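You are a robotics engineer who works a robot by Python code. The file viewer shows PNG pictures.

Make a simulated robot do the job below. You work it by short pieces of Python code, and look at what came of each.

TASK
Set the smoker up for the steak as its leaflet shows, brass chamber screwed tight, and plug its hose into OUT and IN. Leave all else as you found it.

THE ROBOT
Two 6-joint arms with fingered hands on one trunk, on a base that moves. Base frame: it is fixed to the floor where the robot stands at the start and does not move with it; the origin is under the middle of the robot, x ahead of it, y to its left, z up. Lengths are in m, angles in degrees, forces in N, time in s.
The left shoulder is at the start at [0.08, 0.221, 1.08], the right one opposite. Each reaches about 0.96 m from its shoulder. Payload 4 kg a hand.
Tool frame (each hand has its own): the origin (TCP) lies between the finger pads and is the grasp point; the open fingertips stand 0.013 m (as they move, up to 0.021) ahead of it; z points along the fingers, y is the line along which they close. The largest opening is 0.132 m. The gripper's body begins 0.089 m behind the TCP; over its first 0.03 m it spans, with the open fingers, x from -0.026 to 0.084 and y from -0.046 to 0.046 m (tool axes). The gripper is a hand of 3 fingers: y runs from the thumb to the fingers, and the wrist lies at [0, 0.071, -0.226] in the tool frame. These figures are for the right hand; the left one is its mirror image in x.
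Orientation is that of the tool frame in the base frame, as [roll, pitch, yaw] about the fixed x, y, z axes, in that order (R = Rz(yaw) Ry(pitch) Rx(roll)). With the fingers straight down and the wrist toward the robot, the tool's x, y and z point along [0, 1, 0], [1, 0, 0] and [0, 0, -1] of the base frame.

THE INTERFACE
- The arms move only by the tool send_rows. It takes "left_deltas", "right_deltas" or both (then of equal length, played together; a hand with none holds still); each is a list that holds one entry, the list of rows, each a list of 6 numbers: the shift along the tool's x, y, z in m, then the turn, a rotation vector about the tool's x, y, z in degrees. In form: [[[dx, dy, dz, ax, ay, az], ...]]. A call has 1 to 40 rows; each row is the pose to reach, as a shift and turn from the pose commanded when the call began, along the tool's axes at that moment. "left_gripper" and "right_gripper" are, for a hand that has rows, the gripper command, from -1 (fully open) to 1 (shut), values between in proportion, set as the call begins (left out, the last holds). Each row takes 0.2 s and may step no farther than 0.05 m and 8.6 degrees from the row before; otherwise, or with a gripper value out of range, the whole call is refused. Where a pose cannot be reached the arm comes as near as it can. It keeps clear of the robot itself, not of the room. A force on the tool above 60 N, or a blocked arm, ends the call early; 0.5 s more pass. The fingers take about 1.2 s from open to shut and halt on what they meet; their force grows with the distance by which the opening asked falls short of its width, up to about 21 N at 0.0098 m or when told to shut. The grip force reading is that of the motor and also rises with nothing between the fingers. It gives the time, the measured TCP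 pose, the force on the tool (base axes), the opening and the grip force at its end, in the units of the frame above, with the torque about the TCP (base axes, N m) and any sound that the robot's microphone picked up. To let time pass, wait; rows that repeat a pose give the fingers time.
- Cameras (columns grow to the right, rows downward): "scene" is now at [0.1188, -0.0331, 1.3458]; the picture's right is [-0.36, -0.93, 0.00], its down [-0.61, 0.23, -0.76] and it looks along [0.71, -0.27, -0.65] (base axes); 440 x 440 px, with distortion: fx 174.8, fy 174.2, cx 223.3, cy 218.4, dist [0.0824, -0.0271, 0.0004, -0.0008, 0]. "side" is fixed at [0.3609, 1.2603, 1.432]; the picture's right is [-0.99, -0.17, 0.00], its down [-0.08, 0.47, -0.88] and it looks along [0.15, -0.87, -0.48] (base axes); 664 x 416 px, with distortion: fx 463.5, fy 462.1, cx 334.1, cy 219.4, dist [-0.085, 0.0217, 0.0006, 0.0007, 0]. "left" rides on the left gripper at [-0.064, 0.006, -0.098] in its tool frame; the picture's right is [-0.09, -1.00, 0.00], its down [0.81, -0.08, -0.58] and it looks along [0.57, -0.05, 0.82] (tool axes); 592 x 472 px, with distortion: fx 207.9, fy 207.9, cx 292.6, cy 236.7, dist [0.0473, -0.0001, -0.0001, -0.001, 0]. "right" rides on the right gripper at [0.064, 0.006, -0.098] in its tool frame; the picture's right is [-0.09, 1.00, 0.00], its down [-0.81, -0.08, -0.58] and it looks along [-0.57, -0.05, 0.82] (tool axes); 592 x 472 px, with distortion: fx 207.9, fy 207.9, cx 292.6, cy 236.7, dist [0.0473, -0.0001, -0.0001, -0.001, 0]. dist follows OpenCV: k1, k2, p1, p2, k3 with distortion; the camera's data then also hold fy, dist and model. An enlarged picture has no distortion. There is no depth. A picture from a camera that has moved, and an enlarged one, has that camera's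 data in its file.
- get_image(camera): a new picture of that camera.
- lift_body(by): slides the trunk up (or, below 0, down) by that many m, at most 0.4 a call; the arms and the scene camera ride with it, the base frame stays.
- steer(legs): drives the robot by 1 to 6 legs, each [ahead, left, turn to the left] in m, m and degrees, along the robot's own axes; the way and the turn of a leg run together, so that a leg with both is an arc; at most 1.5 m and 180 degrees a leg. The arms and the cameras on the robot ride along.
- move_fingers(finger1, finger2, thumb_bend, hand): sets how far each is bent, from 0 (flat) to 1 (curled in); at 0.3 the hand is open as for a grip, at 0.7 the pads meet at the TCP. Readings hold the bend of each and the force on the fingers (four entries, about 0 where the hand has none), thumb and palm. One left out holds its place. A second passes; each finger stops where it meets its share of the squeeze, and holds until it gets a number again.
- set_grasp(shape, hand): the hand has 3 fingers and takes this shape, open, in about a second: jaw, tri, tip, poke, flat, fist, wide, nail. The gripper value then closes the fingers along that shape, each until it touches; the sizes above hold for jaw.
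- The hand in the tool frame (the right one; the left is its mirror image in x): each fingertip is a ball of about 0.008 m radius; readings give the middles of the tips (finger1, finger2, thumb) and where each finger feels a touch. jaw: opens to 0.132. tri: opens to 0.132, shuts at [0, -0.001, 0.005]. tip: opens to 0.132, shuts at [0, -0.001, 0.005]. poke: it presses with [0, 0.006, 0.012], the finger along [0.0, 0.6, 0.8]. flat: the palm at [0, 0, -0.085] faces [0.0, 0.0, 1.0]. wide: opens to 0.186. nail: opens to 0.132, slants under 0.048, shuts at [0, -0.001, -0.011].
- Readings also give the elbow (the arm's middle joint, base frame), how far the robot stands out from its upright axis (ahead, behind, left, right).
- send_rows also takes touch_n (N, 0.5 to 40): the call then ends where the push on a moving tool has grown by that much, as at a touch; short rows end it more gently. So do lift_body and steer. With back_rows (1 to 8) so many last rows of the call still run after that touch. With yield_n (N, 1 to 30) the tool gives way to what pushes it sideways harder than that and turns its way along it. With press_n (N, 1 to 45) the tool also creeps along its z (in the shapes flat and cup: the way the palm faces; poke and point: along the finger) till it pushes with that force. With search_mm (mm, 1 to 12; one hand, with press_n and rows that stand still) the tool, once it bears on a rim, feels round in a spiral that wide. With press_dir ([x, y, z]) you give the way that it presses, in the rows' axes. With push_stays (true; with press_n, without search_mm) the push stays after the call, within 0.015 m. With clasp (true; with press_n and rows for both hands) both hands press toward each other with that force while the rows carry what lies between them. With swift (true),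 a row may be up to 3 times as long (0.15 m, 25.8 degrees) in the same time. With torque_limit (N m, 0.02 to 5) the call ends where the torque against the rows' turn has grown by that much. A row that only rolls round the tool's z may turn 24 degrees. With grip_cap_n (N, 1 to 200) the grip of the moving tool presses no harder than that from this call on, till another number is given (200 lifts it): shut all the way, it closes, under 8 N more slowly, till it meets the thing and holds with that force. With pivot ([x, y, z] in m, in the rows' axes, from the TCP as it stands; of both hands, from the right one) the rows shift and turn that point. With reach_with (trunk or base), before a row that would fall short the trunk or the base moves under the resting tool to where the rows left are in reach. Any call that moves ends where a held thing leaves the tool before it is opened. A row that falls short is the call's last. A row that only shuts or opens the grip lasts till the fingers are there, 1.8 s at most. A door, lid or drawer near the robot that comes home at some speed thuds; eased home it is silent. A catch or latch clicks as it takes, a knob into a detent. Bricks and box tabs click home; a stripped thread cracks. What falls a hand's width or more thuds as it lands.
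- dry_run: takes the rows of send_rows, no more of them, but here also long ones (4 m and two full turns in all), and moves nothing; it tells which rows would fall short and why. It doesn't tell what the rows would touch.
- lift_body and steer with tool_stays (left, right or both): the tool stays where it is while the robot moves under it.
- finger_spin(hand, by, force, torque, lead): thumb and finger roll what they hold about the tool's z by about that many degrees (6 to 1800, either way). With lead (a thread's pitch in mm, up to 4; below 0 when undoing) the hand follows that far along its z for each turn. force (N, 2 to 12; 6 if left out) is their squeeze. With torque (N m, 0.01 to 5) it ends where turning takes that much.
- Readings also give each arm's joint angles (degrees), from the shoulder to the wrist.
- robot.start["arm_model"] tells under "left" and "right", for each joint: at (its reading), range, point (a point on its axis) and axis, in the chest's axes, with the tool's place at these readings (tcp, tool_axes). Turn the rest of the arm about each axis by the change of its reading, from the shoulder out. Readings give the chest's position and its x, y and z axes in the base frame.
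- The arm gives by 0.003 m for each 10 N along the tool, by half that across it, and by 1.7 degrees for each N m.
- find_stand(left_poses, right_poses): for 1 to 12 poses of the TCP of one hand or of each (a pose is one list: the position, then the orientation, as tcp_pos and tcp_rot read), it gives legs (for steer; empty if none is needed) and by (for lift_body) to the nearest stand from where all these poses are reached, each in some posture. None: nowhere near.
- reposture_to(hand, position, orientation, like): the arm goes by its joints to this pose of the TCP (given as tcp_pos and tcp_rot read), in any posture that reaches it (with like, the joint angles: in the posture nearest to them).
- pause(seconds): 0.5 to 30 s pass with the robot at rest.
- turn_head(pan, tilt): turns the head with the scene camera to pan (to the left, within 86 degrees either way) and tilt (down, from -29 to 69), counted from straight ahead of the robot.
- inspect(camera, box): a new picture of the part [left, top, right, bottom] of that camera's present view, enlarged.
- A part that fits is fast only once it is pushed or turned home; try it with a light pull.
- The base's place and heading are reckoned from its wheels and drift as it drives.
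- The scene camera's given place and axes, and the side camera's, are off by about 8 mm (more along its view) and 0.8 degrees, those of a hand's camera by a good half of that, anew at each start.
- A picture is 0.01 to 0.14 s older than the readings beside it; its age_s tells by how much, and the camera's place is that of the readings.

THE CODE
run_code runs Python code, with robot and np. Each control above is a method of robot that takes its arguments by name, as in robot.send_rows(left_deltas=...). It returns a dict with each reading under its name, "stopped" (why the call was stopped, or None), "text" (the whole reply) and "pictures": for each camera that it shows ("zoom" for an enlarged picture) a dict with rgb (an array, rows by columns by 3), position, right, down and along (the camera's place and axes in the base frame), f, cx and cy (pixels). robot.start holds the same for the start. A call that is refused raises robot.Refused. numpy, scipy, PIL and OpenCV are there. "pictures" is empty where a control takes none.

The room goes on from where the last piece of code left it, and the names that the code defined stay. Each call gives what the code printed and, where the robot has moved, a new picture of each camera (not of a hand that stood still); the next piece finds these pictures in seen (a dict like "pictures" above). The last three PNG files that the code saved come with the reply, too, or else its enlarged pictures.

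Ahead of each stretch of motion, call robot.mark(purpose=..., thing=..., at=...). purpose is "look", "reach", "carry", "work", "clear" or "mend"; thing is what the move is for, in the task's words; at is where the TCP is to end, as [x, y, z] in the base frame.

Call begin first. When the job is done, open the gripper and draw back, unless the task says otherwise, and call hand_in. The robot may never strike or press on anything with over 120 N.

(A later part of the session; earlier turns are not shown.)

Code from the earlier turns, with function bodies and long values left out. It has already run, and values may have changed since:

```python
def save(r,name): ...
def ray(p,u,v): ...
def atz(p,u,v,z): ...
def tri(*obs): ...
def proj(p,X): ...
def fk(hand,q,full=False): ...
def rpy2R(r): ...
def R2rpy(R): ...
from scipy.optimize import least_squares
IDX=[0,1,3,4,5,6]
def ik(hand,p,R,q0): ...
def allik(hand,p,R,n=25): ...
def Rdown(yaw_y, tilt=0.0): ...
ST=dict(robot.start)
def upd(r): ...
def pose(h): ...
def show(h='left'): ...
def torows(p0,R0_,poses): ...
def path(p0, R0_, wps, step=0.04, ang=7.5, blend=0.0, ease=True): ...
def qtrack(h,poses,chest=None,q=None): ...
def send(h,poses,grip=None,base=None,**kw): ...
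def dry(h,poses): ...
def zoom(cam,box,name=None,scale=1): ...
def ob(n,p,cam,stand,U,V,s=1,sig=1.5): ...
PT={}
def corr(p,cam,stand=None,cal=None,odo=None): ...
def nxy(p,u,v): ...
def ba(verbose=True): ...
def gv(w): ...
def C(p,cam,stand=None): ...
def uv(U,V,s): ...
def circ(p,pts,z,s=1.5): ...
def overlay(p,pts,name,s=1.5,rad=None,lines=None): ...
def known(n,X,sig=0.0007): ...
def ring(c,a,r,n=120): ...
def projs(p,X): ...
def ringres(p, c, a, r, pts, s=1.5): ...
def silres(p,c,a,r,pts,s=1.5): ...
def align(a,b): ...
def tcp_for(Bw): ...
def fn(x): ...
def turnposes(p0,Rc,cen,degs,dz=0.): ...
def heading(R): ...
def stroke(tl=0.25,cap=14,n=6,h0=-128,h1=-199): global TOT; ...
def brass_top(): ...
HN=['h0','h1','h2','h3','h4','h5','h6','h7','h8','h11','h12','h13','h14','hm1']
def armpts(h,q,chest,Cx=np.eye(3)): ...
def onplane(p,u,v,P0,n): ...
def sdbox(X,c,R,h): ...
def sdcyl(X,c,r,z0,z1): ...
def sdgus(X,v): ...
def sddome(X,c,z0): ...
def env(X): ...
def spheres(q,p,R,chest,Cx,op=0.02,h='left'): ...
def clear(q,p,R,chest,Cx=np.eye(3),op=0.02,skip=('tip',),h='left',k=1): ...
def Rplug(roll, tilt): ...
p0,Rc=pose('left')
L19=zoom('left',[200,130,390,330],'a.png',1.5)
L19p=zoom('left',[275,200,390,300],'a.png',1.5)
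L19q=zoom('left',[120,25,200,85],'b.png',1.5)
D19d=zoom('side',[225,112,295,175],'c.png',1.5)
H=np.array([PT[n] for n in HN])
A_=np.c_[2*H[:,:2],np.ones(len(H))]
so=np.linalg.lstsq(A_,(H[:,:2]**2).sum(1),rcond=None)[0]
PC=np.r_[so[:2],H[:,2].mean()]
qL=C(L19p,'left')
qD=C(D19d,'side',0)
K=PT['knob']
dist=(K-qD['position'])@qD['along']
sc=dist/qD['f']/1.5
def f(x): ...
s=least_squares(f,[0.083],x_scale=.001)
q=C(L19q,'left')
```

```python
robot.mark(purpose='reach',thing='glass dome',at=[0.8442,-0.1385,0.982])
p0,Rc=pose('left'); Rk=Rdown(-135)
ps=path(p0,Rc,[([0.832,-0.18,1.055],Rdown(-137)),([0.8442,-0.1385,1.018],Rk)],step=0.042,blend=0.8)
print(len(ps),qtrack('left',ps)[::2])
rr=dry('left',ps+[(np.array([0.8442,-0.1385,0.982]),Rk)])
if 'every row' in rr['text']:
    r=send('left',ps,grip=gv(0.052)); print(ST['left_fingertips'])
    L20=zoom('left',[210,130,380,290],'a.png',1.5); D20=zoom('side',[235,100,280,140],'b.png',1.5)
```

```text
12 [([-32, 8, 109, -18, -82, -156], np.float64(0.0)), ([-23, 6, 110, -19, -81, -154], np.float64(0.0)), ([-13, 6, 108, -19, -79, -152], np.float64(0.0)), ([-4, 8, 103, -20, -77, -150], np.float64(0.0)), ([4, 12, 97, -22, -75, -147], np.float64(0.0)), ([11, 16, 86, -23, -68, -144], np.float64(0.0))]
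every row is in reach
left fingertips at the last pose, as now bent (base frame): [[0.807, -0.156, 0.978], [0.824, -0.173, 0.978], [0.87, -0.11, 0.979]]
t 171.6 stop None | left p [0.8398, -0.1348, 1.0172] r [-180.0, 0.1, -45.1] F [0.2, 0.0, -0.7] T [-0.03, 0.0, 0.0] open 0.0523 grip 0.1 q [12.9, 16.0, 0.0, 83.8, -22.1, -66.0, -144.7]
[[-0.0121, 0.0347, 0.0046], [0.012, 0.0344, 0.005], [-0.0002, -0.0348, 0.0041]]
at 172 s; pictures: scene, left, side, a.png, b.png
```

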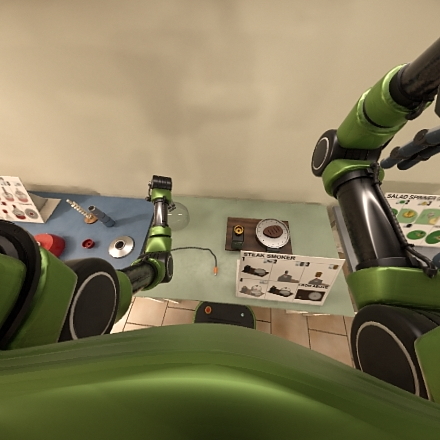

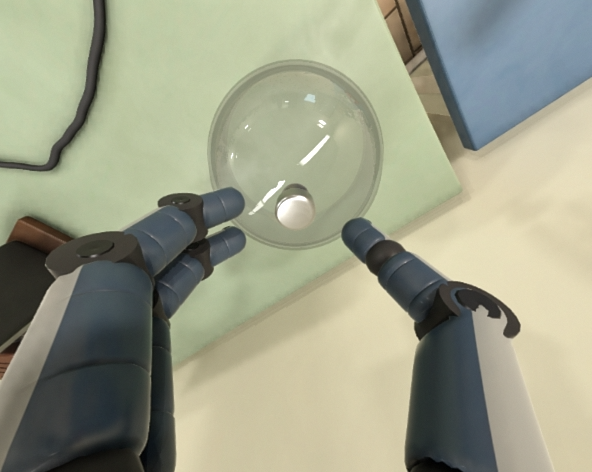

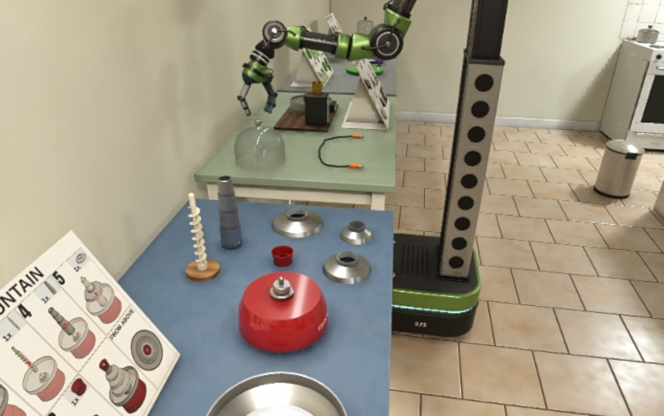

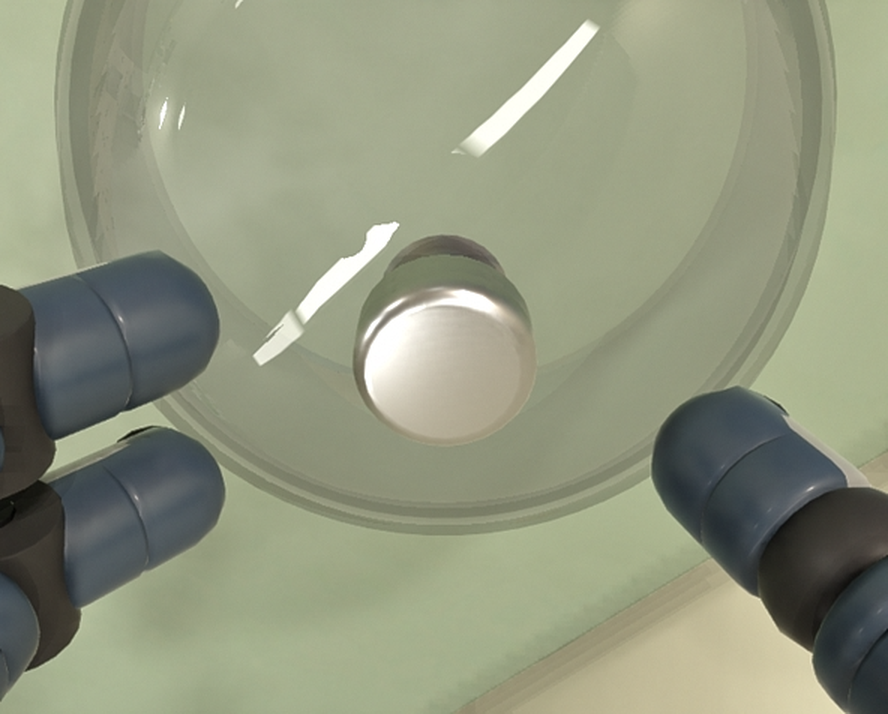

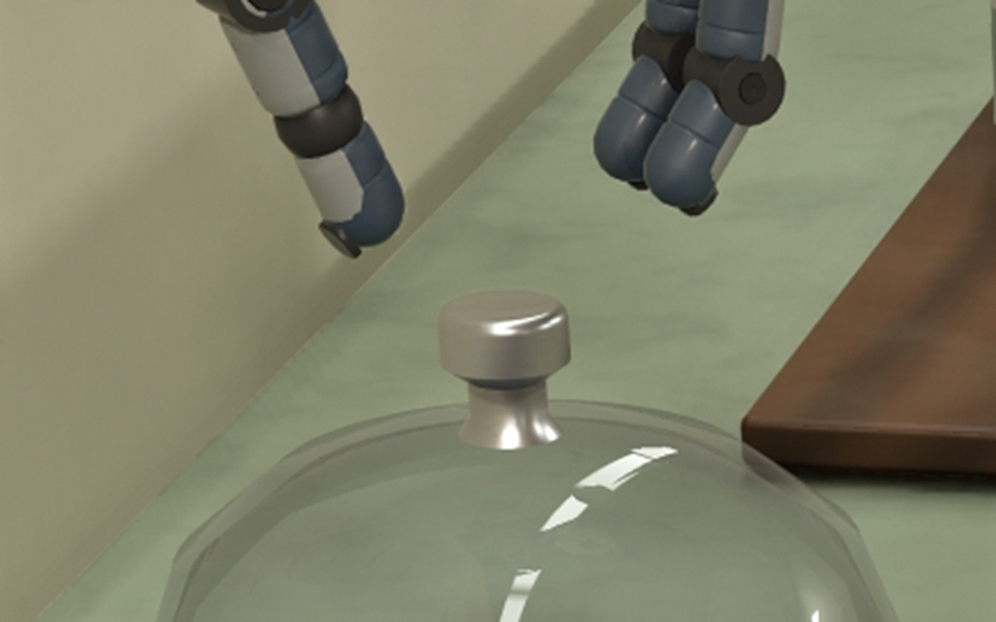

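```python
kn=tri((C(L20,'left'),*uv(447,372,1.5)),(C(D20,'side',0),*uv(503,306,1.5))); print(kn, atz(C(L20,'left'),*uv(447,372,1.5),0.9848))
K=np.array([*atz(C(L20,'left'),*uv(447,372,1.5),0.9848)[:2],0.9822])
p0,Rc=pose('left'); G=K-Rk@np.array([0,0.0012,0]); print(G)
ps=path(p0,Rc,[([G[0],G[1],1.003],Rk),(G,Rk)],step=0.011,ease=False)
r=send('left',ps)
p0,Rc=pose('left'); print('err',(G-p0).round(4))
r=send('left',[(G if np.linalg.norm(G-p0)>0.001 else p0,Rc)]*5,grip=1.0,grip_cap_n=20) if np.linalg.norm(G-p0)<0.005 else r
print(ST['left_fingertips'],ST.get('left_touch'),ST['left_finger forces'],ST.get('left_mean force'))
L21=zoom('left',[210,130,380,290],'a.png',1.5); D21=zoom('side',[235,100,280,140],'b.png',1.5)
```

```text
(array([ 0.8451, -0.1391,  0.9854]), [0.0008, 0.0008]) [ 0.84622666 -0.13918189  0.9848    ]
[ 0.84707519 -0.13833336  0.9822    ]
t 172.8 stop None | left p [0.8491, -0.1404, 0.9848] r [179.9, 0.1, -45.1] F [0.1, -0.2, -0.4] T [-0.01, 0.01, 0.01] open 0.0523 grip 0.0 q [12.1, 17.4, 0.0, 76.2, -23.8, -60.7, -141.2]
err [-0.002   0.0021 -0.0026]
t 174.3 stop None | left p [0.847, -0.1382, 0.9813] r [179.9, 0.1, -45.1] F [-1.0, -2.2, 0.8] T [-0.03, 0.05, -0.02] open 0.0213 grip 9.7 q [12.4, 17.2, 0.0, 75.9, -23.7, -60.1, -141.2]
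[[-0.0118, 0.0211, 0.0062], [0.0119, 0.0179, 0.0053], [-0.0002, -0.0202, 0.0038]] [None, [0.0079, 0.0126, 0.0057], None] [0.1, 1.1, 0.0, 0.0, 0.2, 0.0] [-0.05, 0.09, 0.14]
at 174 s; pictures: scene, left, side, a.png, b.png
```

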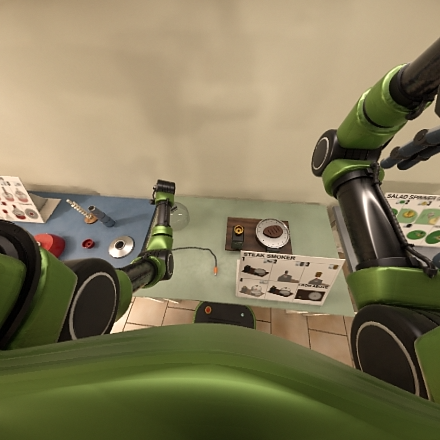

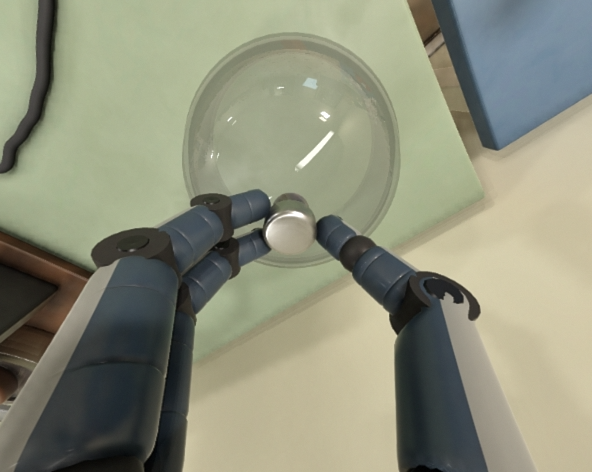

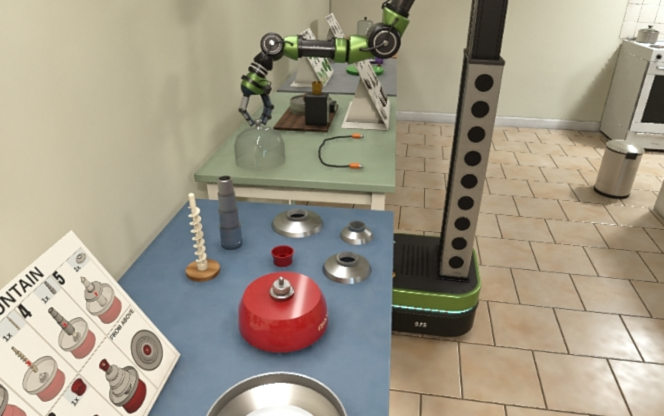

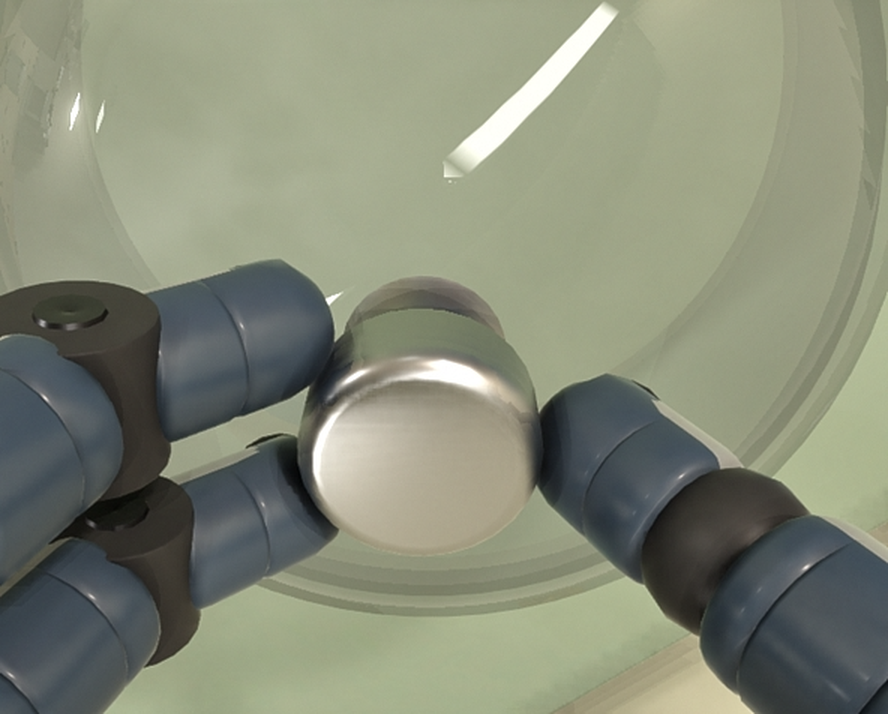

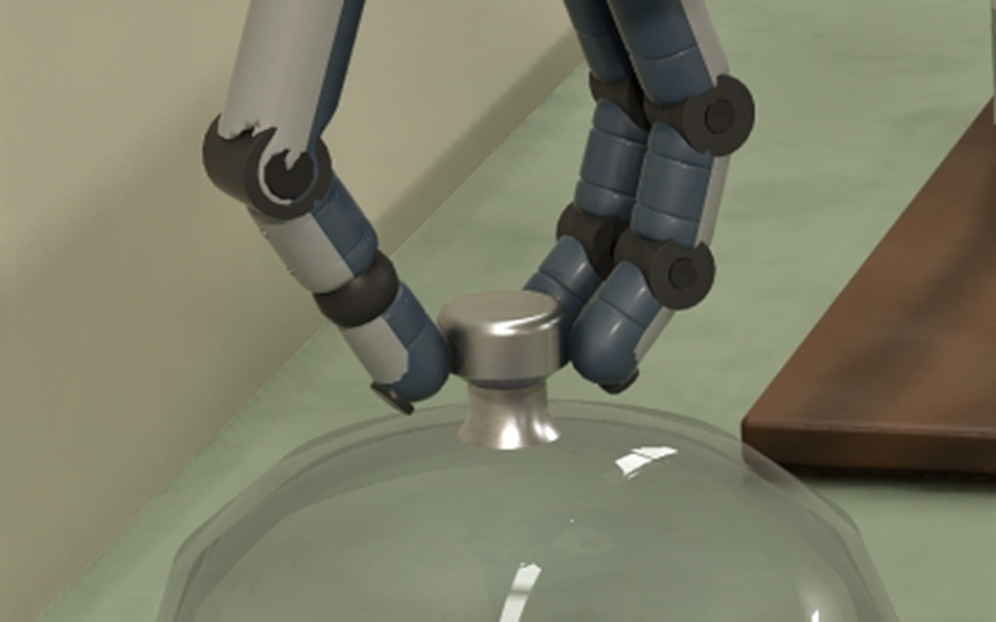

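```python
robot.mark(purpose='carry',thing='glass dome',at=[0.794,-0.730,1.042])
p0,Rc=pose('left'); pK0=p0.copy()
r=send('left',[(p0,Rc)]*3+[(p0+[0,0,zz],Rc) for zz in (0.004,0.012,0.024,0.036,0.045)],grip=1.0,grip_cap_n=200)
print(ST['left_fingertips'],ST.get('left_touch'),ST['left_finger forces'])
L22=zoom('left',[160,20,420,280],'a.png',1.5); D22=zoom('side',[225,100,295,165],'b.png',1.5)
```

```text
t 176.4 stop None | left p [0.8473, -0.1384, 1.0253] r [179.9, 0.1, -45.1] F [-0.3, -0.5, -2.6] T [0.0, -0.06, -0.03] open 0.0195 grip 20.4 q [12.4, 17.1, 0.0, 83.4, -22.3, -66.9, -144.4]
[[-0.0123, 0.0191, 0.0045], [0.0121, 0.0168, 0.0053], [0.0007, -0.0161, 0.0032]] [[-0.0083, 0.0143, 0.0059], [0.0077, 0.0133, 0.0053], [-0.0004, -0.0113, 0.0048]] [10.7, 9.2, 0.0, 0.0, 18.7, 0.1]
at 176 s; pictures: scene, left, side, a.png, b.png
```

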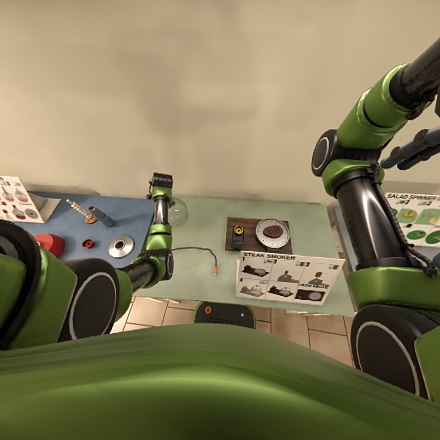

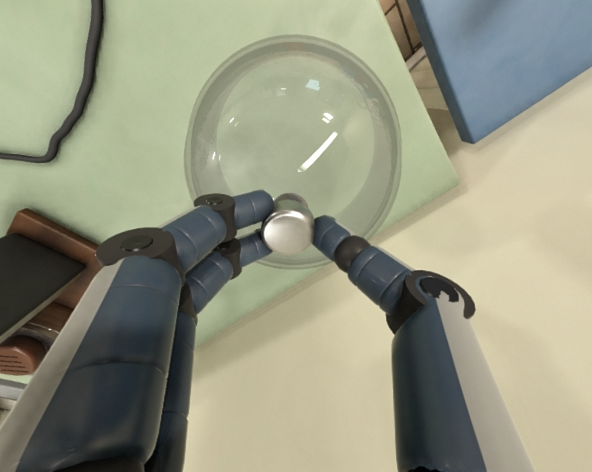

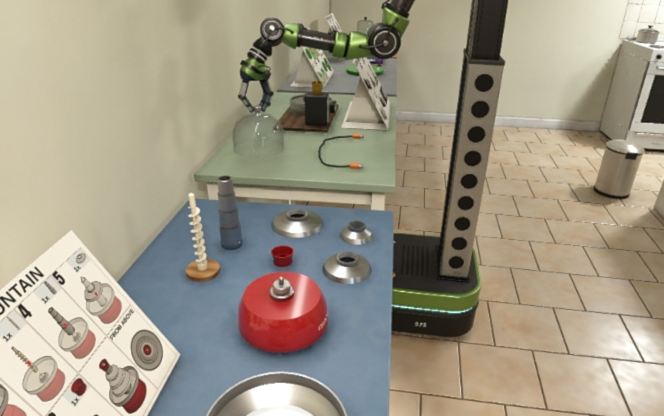

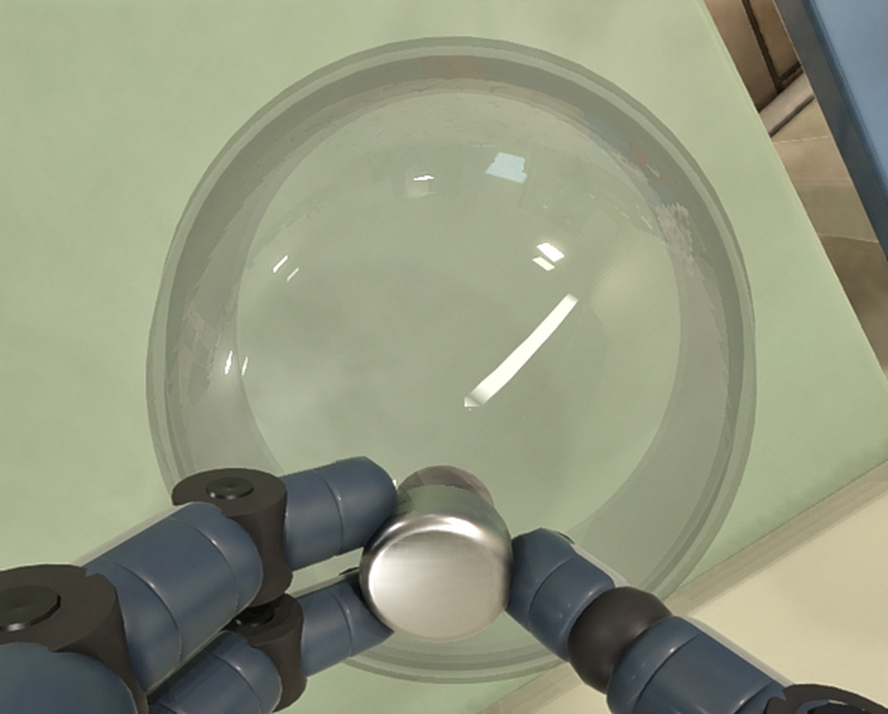

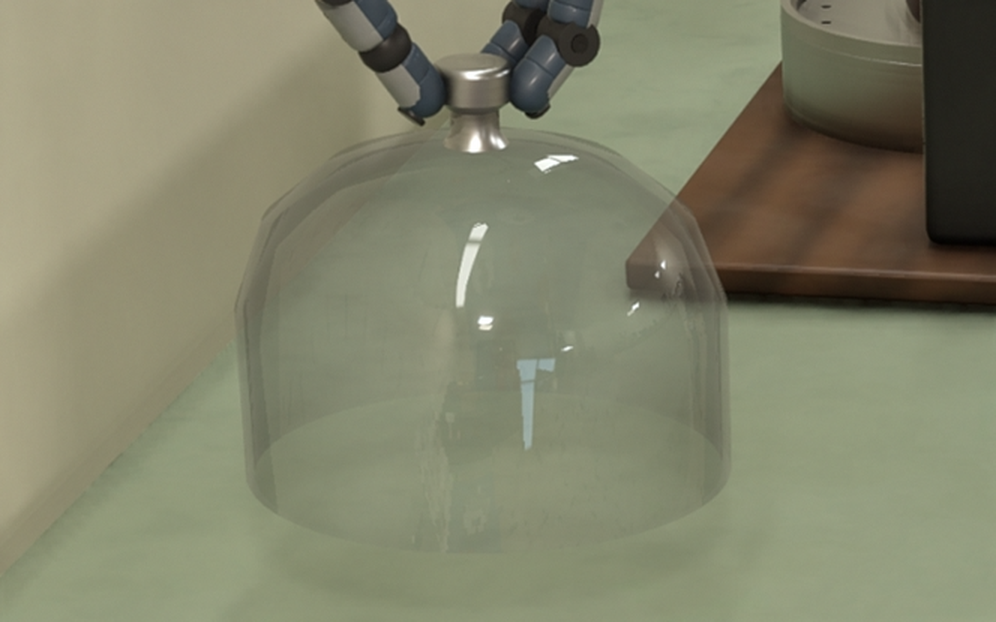

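```python
p0,Rc=pose('left'); Rp=Rdown(-165)
ps=path(p0,Rc,[([0.862,-0.20,1.085],Rdown(-138)),([0.892,-0.42,1.095],Rdown(-150)),([0.89,-0.63,1.095],Rdown(-160)),([0.83,-0.715,1.092],Rp),([0.7955,-0.730,1.085],Rp)],step=0.035,blend=1.0)
ch=np.array(ST['chest position']); q=np.array(ST['left_joint angles']); DOME=[np.array([5,5,0]),0.]
for p,R in ps[::2]+ps[-1:]:
    q,e=ik('left',p-ch,R,q); dd=env(ring(p-[0,0,0.141],[0,0,1],0.0845,60))
    print(p.round(3),q[IDX].round(0),round(e,3),clear(q,p,R,ch),'dome-smoker',round(dd['smoker'].min(),3))
DOME=[PC,0.9002]
rr=dry('left',ps+[(np.array([0.7955,-0.730,1.04]),Rp)])
if 'every row' in rr['text']:
    r=send('left',ps); print(ST['left_fingertips'],ST['left_finger forces'])
    L23=zoom('left',[160,20,420,280],'a.png',1.5); D23=zoom('side',[280,62,345,122],'b.png',1.5); R23=zoom('right',[345,40,435,130],'c.png',1.5)
```

```text
[ 0.85  -0.151  1.037] [  10.   18.   84.  -23.  -69. -144.] 0.0 [(0.191, 'table', 'finger')] dome-smoker 0.272
[ 0.862 -0.203  1.079] [   5.   19.   89.  -24.  -76. -144.] 0.0 [(0.233, 'table', 'finger')] dome-smoker 0.225
[ 0.871 -0.269  1.088] [  -3.   20.   89.  -25.  -78. -141.] 0.0 [(0.22, 'leaf', 'fore')] dome-smoker 0.166
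[ 0.881 -0.338  1.091] [ -10.   22.   86.  -27.  -79. -138.] 0.0 [(0.19, 'smoker', 'finger')] dome-smoker 0.11
[ 0.89  -0.407  1.094] [ -17.   26.   82.  -29.  -79. -134.] 0.0 [(0.158, 'brass', 'finger')] dome-smoker 0.065
[ 0.891 -0.476  1.095] [ -23.   29.   76.  -30.  -79. -131.] 0.0 [(0.132, 'brass', 'finger')] dome-smoker 0.038
[ 0.891 -0.546  1.095] [ -29.   34.   68.  -32.  -78. -127.] 0.0 [(0.123, 'brass', 'finger')] dome-smoker 0.033
[ 0.888 -0.615  1.095] [ -35.   40.   57.  -33.  -75. -122.] 0.0 [(0.135, 'leaf', 'fore')] dome-smoker 0.041
[ 0.858 -0.675  1.093] [ -41.   42.   53.  -34.  -75. -119.] 0.0 [(0.134, 'leaf', 'fore')] dome-smoker 0.057
[ 0.811 -0.723  1.088] [ -47.   42.   54.  -35.  -77. -116.] 0.0 [(0.131, 'leaf', 'fore')] dome-smoker 0.081
[ 0.796 -0.73   1.085] [ -48.   40.   55.  -36.  -78. -115.] 0.0 [(0.128, 'leaf', 'fore')] dome-smoker 0.085
every row is in reach
left fingertips at the last pose, as now bent (base frame): [[0.777, -0.724, 1.037], [0.786, -0.746, 1.037], [0.814, -0.726, 1.039]]
t 181.8 stop None | left p [0.7993, -0.7291, 1.0871] r [-180.0, -0.1, -75.0] F [-0.7, 0.1, -1.7] T [-0.02, -0.01, -0.05] open 0.0191 grip 20.9 q [-47.4, 39.9, 0.0, 57.1, -35.9, -78.4, -115.4]
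[[-0.0123, 0.0191, 0.0045], [0.0121, 0.0168, 0.0053], [0.0007, -0.0161, 0.0032]] [11.3, 9.3, 0.0, 0.1, 18.4, 0.0]
at 182 s; pictures: scene, left, side, a.png, b.png, c.png
```

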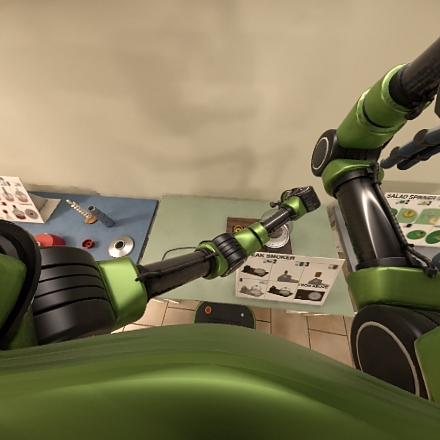

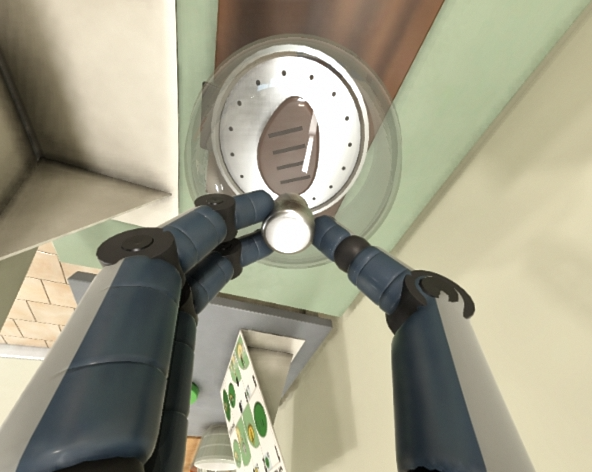

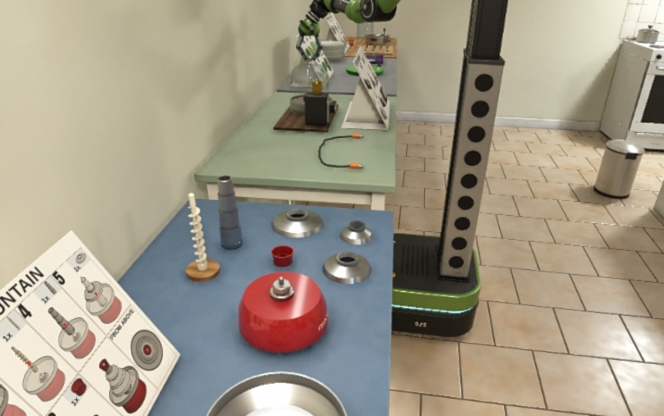

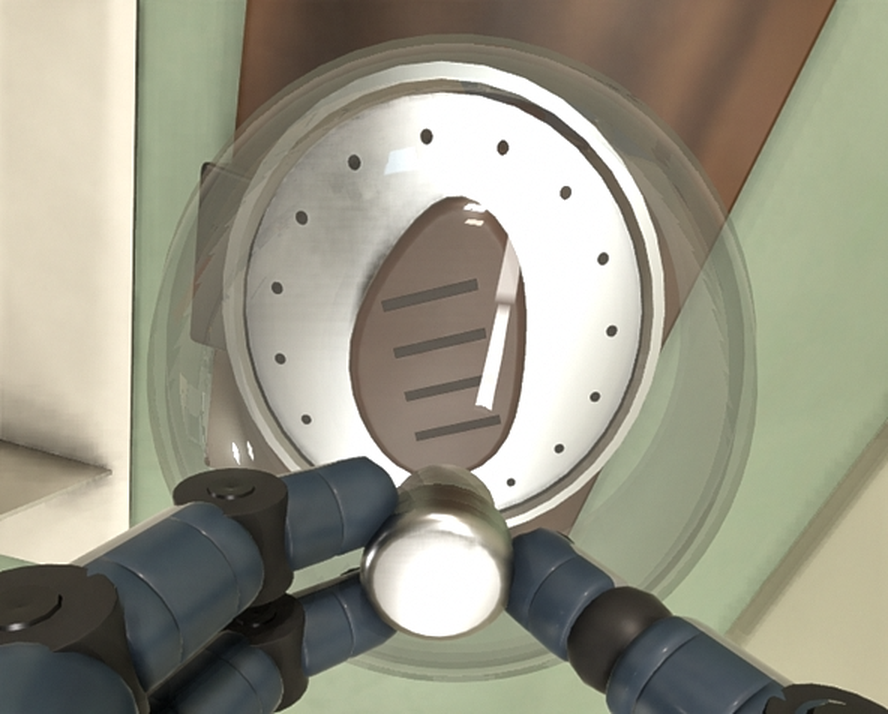

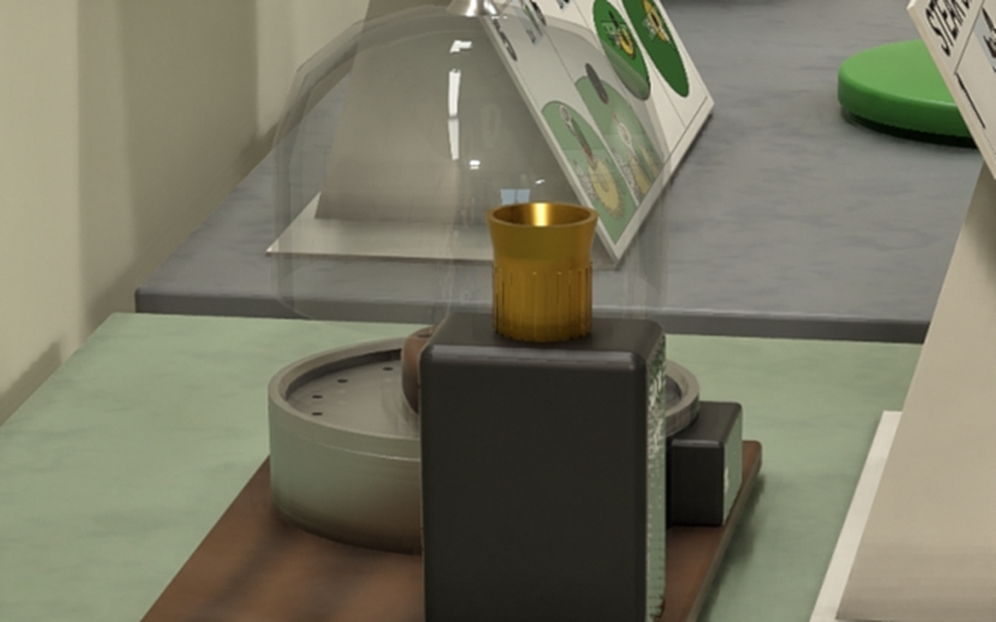

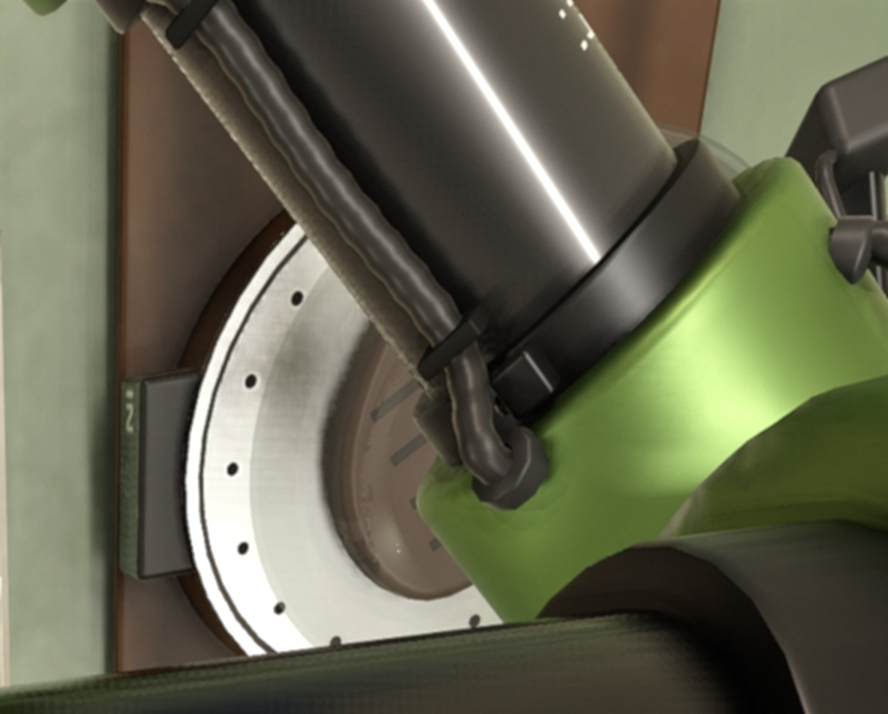

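```python
p22=np.array([0.8473,-0.1384,1.0253]); R22=rpy2R([179.9,0.1,-45.1]); pp,RR=pose('left')
qa=C(L22,'left'); qb=C(D22,'side',0); qc=C(L23,'left'); qd=C(D23,'side',0)
def f(x,v=False):
    Kt=x[:3]; at=np.array([x[3],x[4],-1.]); at/=np.linalg.norm(at)
    K1=p22+R22@Kt; a1=R22@at; B1=K1-a1*0.1445; K2=pp+RR@Kt; a2=RR@at; B2=K2-a2*0.1445
    o1=np.array([x[7],0,x[8]])
    r=np.r_[projs(qa,[K1])[0]-uv(435,582,1.5), ringres(qa,B1,a1,x[5],[(236,330),(682,320),(460,88),(288,478),(622,485),(290,168),(620,160)]),
      projs(qb,[K1+o1])[0]-uv(472,67,1.5), ringres(qb,B1+o1,a1,0.0845,[(247,478),(731,462),(490,553),(330,533),(650,531)]), silres(qb,K1+o1,a1,0.0845,[(235,310),(726,303)]),
      (x[5]-0.0815)/0.001,x[7]/0.001,x[8]/0.001,x[6]]
    if v: return B2,a2,Kt,at
    return r
s=least_squares(f,[0,0,-0.003,0,0,0.0815,0,0,0],x_scale=[.001]*3+[.02,.02]+[.001]*4); B2,a2,Kt,at=f(s.x,True); print(s.x.round(4),s.fun.round(1))
print('bottom now',B2.round(4),'axis',a2.round(3))
hs={'h1':(426,136),'h2':(354,162),'h3':(301,218),'h4':(277,288),'h5':(280,358),'h6':(306,419),'h0':(503,147),'hm1':(566,192),'h14':(603,259),'h13':(611,331),'h12':(595,397),'h11':(559,448)}
P=np.array([atz(qc,*uv(U,V,1.5),0.9002) for U,V in hs.values()]); print('plate by this view',circ(qc,list(hs.values()),0.9002))
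overlay(qc,[],'a.png',1.5,lines=[ring(B2,a2,0.0845),ring(B2,a2,s.x[5])]); overlay(qd,[],'b.png',1.5,lines=[ring(B2,a2,0.0845),ring(PC+[0,0,0.0075],[0,0,1],0.0945)])
overlay(qa,[],'c.png',1.5,lines=[ring(p22+R22@(Kt-at*0.1445),R22@at,s.x[5])])
```

```text
[-0.0029  0.004  -0.004  -0.008   0.0256  0.083   0.      0.0008 -0.0004] [-0.1  0.  -0.4 -0.1 -0.1  0.8 -0.2  0.5  0.3 -0.  -2.2  1.1  1.1 -0.5
 -2.   0.6  0.6 -0.5  1.5  0.8 -0.4  0. ]
bottom now [ 0.7986 -0.7277  0.9466] axis [-0.027  0.003  1.   ]
plate by this view (array([ 0.7945, -0.7288]), np.float64(0.0739), 0.00011)
at 182 s; pictures: a.png, b.png, c.png
```

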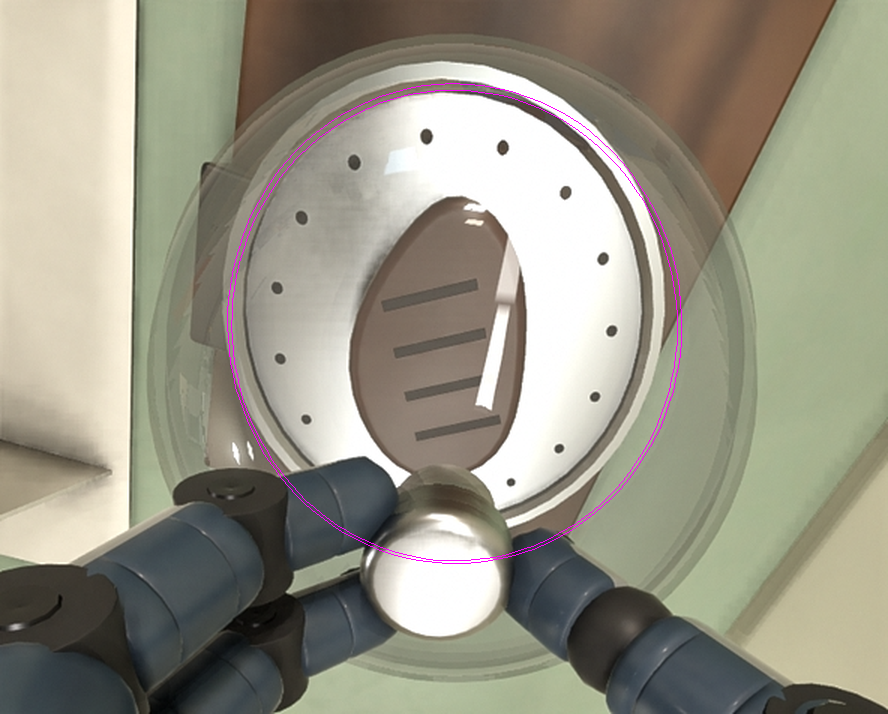

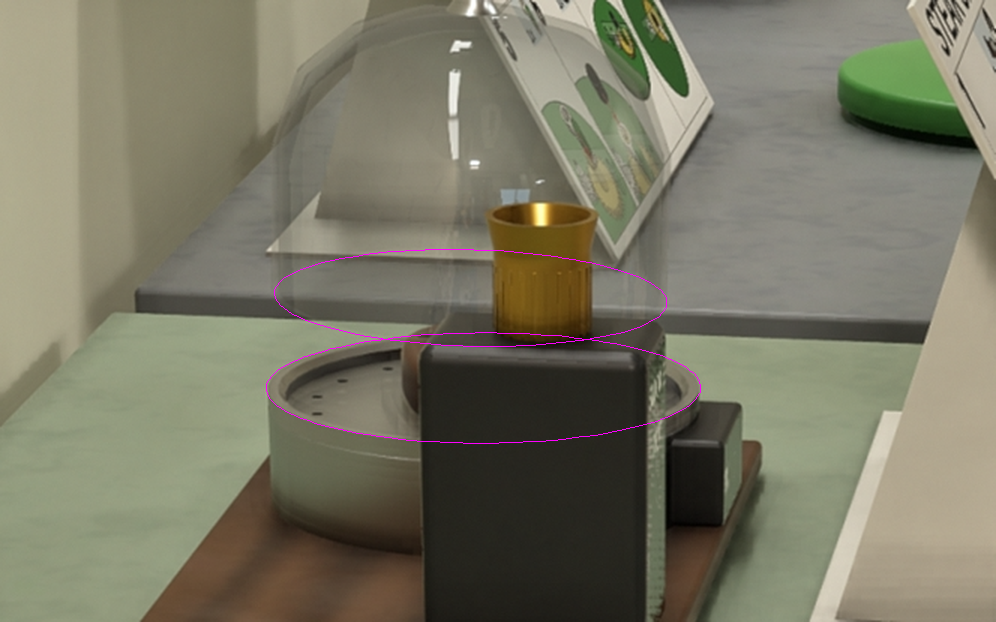

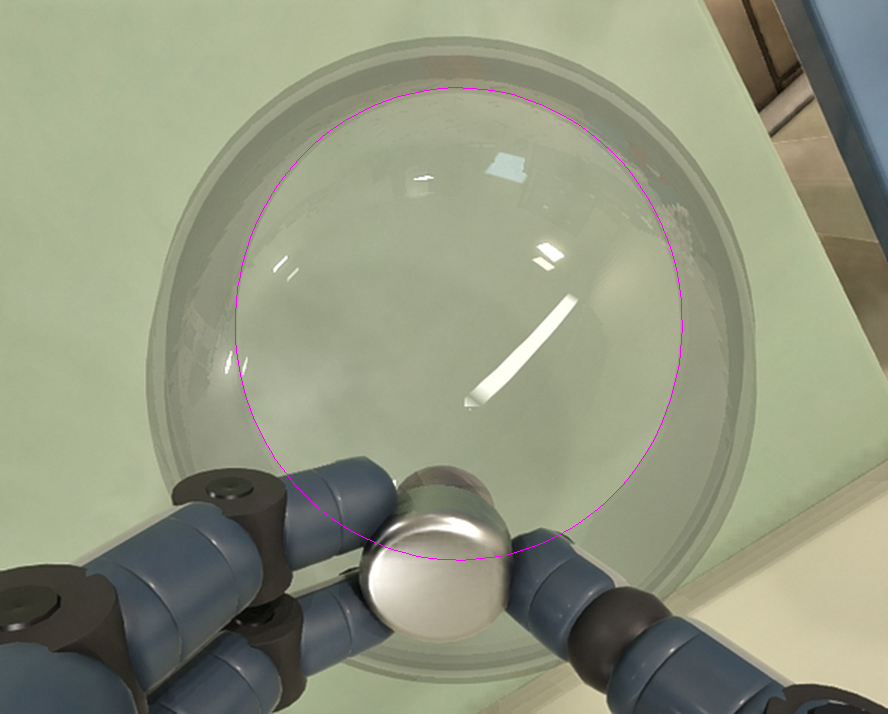

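```python
p0,Rc=pose('left'); bt=Rc.T@(B2-p0); Rn=align(a2,[0,0,1])@Rc; N=np.array([0.7943,-0.7292,0.9002])
ps=path(p0,Rc,[(N+[0,0,0.028]-Rn@bt,Rn),(N+[0,0,0.014]-Rn@bt,Rn)],step=0.01,ang=1.0,ease=False)
r=send('left',ps)
p0,Rc=pose('left'); Bn=p0+Rc@bt; print('bottom',Bn.round(4))
d=np.r_[(N-Bn)[:2],0]*0.8
if np.linalg.norm(d)<0.005:
    ps=[(p0+d+[0,0,-zz],Rc) for zz in np.arange(0.002,Bn[2]-0.9002+0.005,0.003)]
    r=send('left',ps,touch_n=3)
    p1,R1_=pose('left'); print('bottom',(p1+R1_@bt).round(4))
L24=zoom('left',[160,20,420,280],'a.png',1.5); D24=zoom('side',[280,62,345,122],'b.png',1.5)
```

```text
t 183.2 stop None | left p [0.7986, -0.7328, 1.0558] r [178.8, 0.2, -74.9] F [0.4, -0.7, -2.0] T [-0.01, 0.02, -0.01] open 0.0191 grip 20.5 q [-47.3, 41.7, 0.0, 48.7, -35.7, -73.7, -112.0]
bottom [ 0.7949 -0.7315  0.9154]
t 185.0 stop stopped in row 6 (left hand): the force on the tool changed by as much as was asked; the commanded pose now lies on the row's line, as far along as the tool got | left p [0.7995, -0.7291, 1.0431] r [178.8, 0.2, -74.9] F [-1.1, -0.8, 0.0] T [0.02, 0.01, 0.0] open 0.0194 grip 21.1 q [-47.1, 41.6, 0.0, 47.1, -36.0, -72.2, -111.0]
bottom [ 0.7958 -0.7278  0.9027]
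at 185 s; pictures: scene, left, side, a.png, b.png
```

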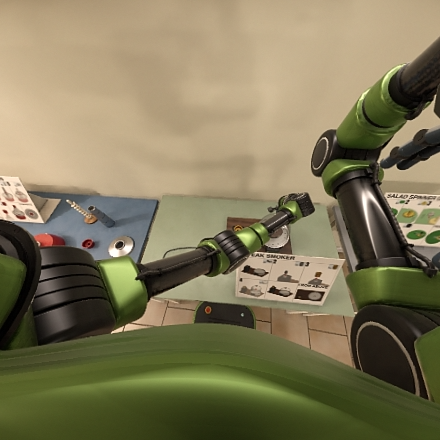

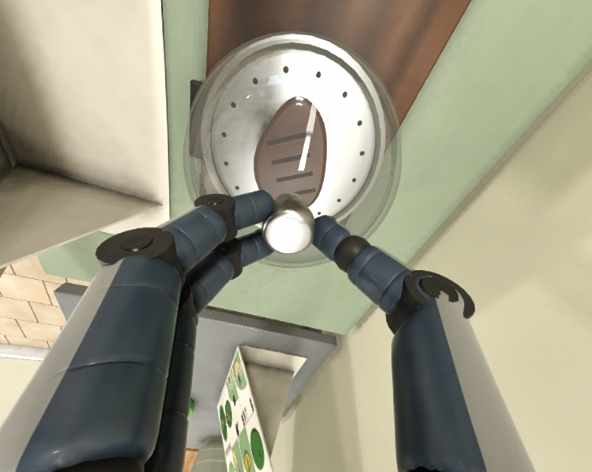

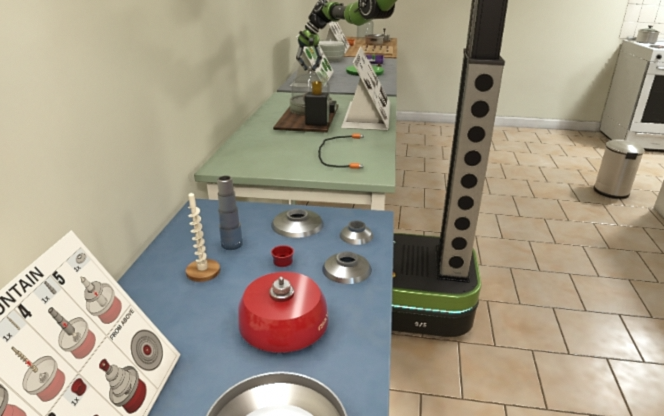

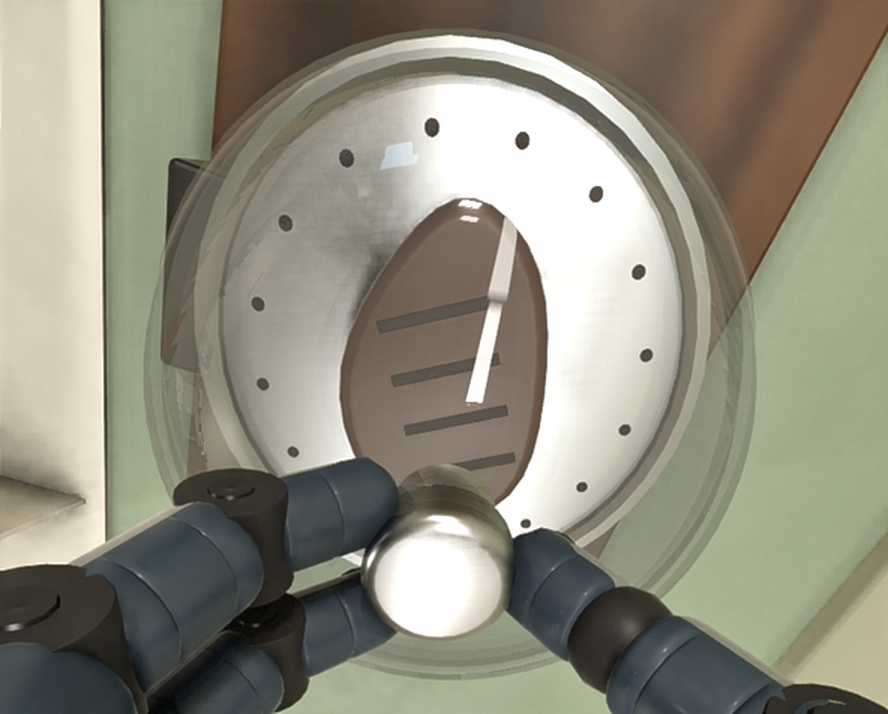

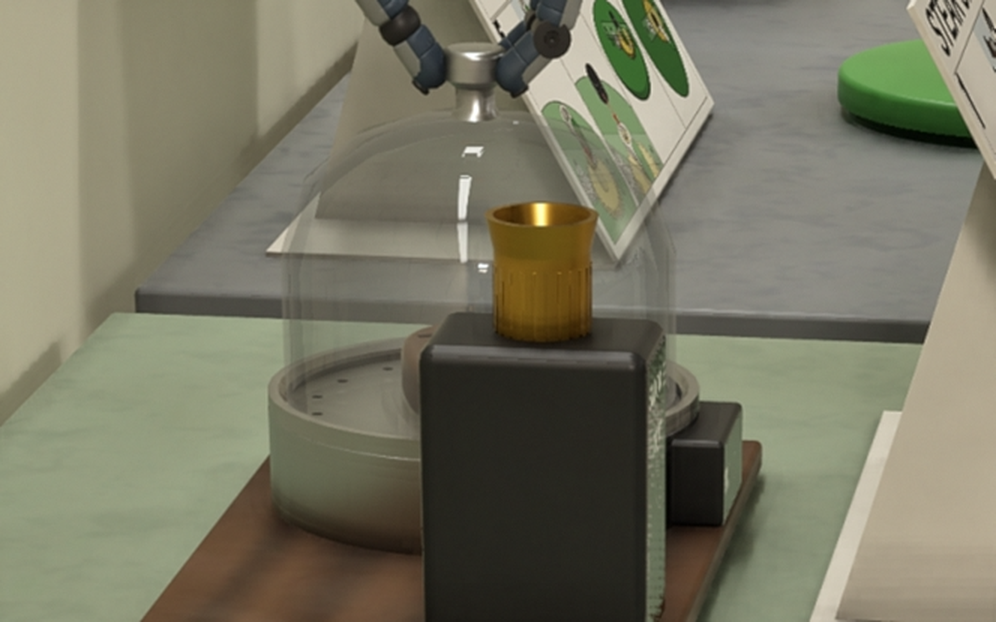

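```python
qd=C(D24,'side',0); qc=C(L24,'left')
print('knob',tri((qd,*uv(472,49,1.5)),(qc,*uv(436,582,1.5))))
hs=[(432,127),(346,158),(285,223),(258,304),(263,384),(293,452),(522,140),(596,194),(639,272),(646,355),(625,430),(582,487)]
pc=circ(qc,hs,0.9002); print(pc)
# shoulder ring: height and radius from the earlier, known pose
qa=C(L22,'left'); K1=p22+R22@Kt; a1=R22@at
sa=[(460,37),(147,365),(756,365),(240,138),(670,132),(470,682),(700,560)]
s=least_squares(lambda x:ringres(qa,K1-a1*x[0],a1,x[1],sa),[0.075,0.0845],x_scale=.001); print(s.x,s.fun.round(1)); hsx=s.x
sb=[(460,29),(144,360),(757,360),(238,132),(670,127),(470,679),(700,556)]
Kn=tri((qd,*uv(472,49,1.5)),(qc,*uv(436,582,1.5)))[0]; pp,RR=pose('left'); Kn2=pp+RR@Kt
s=least_squares(lambda x:ringres(qc,Kn2-np.array([x[0],x[1],1])*hsx[0],[x[0],x[1],1],hsx[1],sb),[0,0],x_scale=.01); print('tilt',np.degrees(s.x),s.fun.round(1),'knob',Kn2.round(4),'bottom',(Kn2-np.array([*s.x,1])*0.1445).round(4))
D24b=zoom('side',[293,88,318,112],'a.png',1.5); R24=zoom('right',[345,40,435,130],'b.png',1.5); L24b=zoom('left',[230,25,360,110],'c.png',1.5)
```

```text
knob (array([ 0.7953, -0.7282,  1.0495]), [0.0014, 0.0014])
(array([ 0.7923, -0.7305]), np.float64(0.0739), 9e-05)
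[0.06559829 0.08082678] [ 5.9 -4.3 -6.2 -5.   1.9  6.2  2.5]
tilt [0.33486412 0.95941659] [ 7.  -1.5 -6.1 -2.7  0.5  5.7  2.3] knob [ 0.7949 -0.7273  1.0472] bottom [ 0.7941 -0.7298  0.9027]
at 185 s; pictures: a.png, b.png, c.png
```

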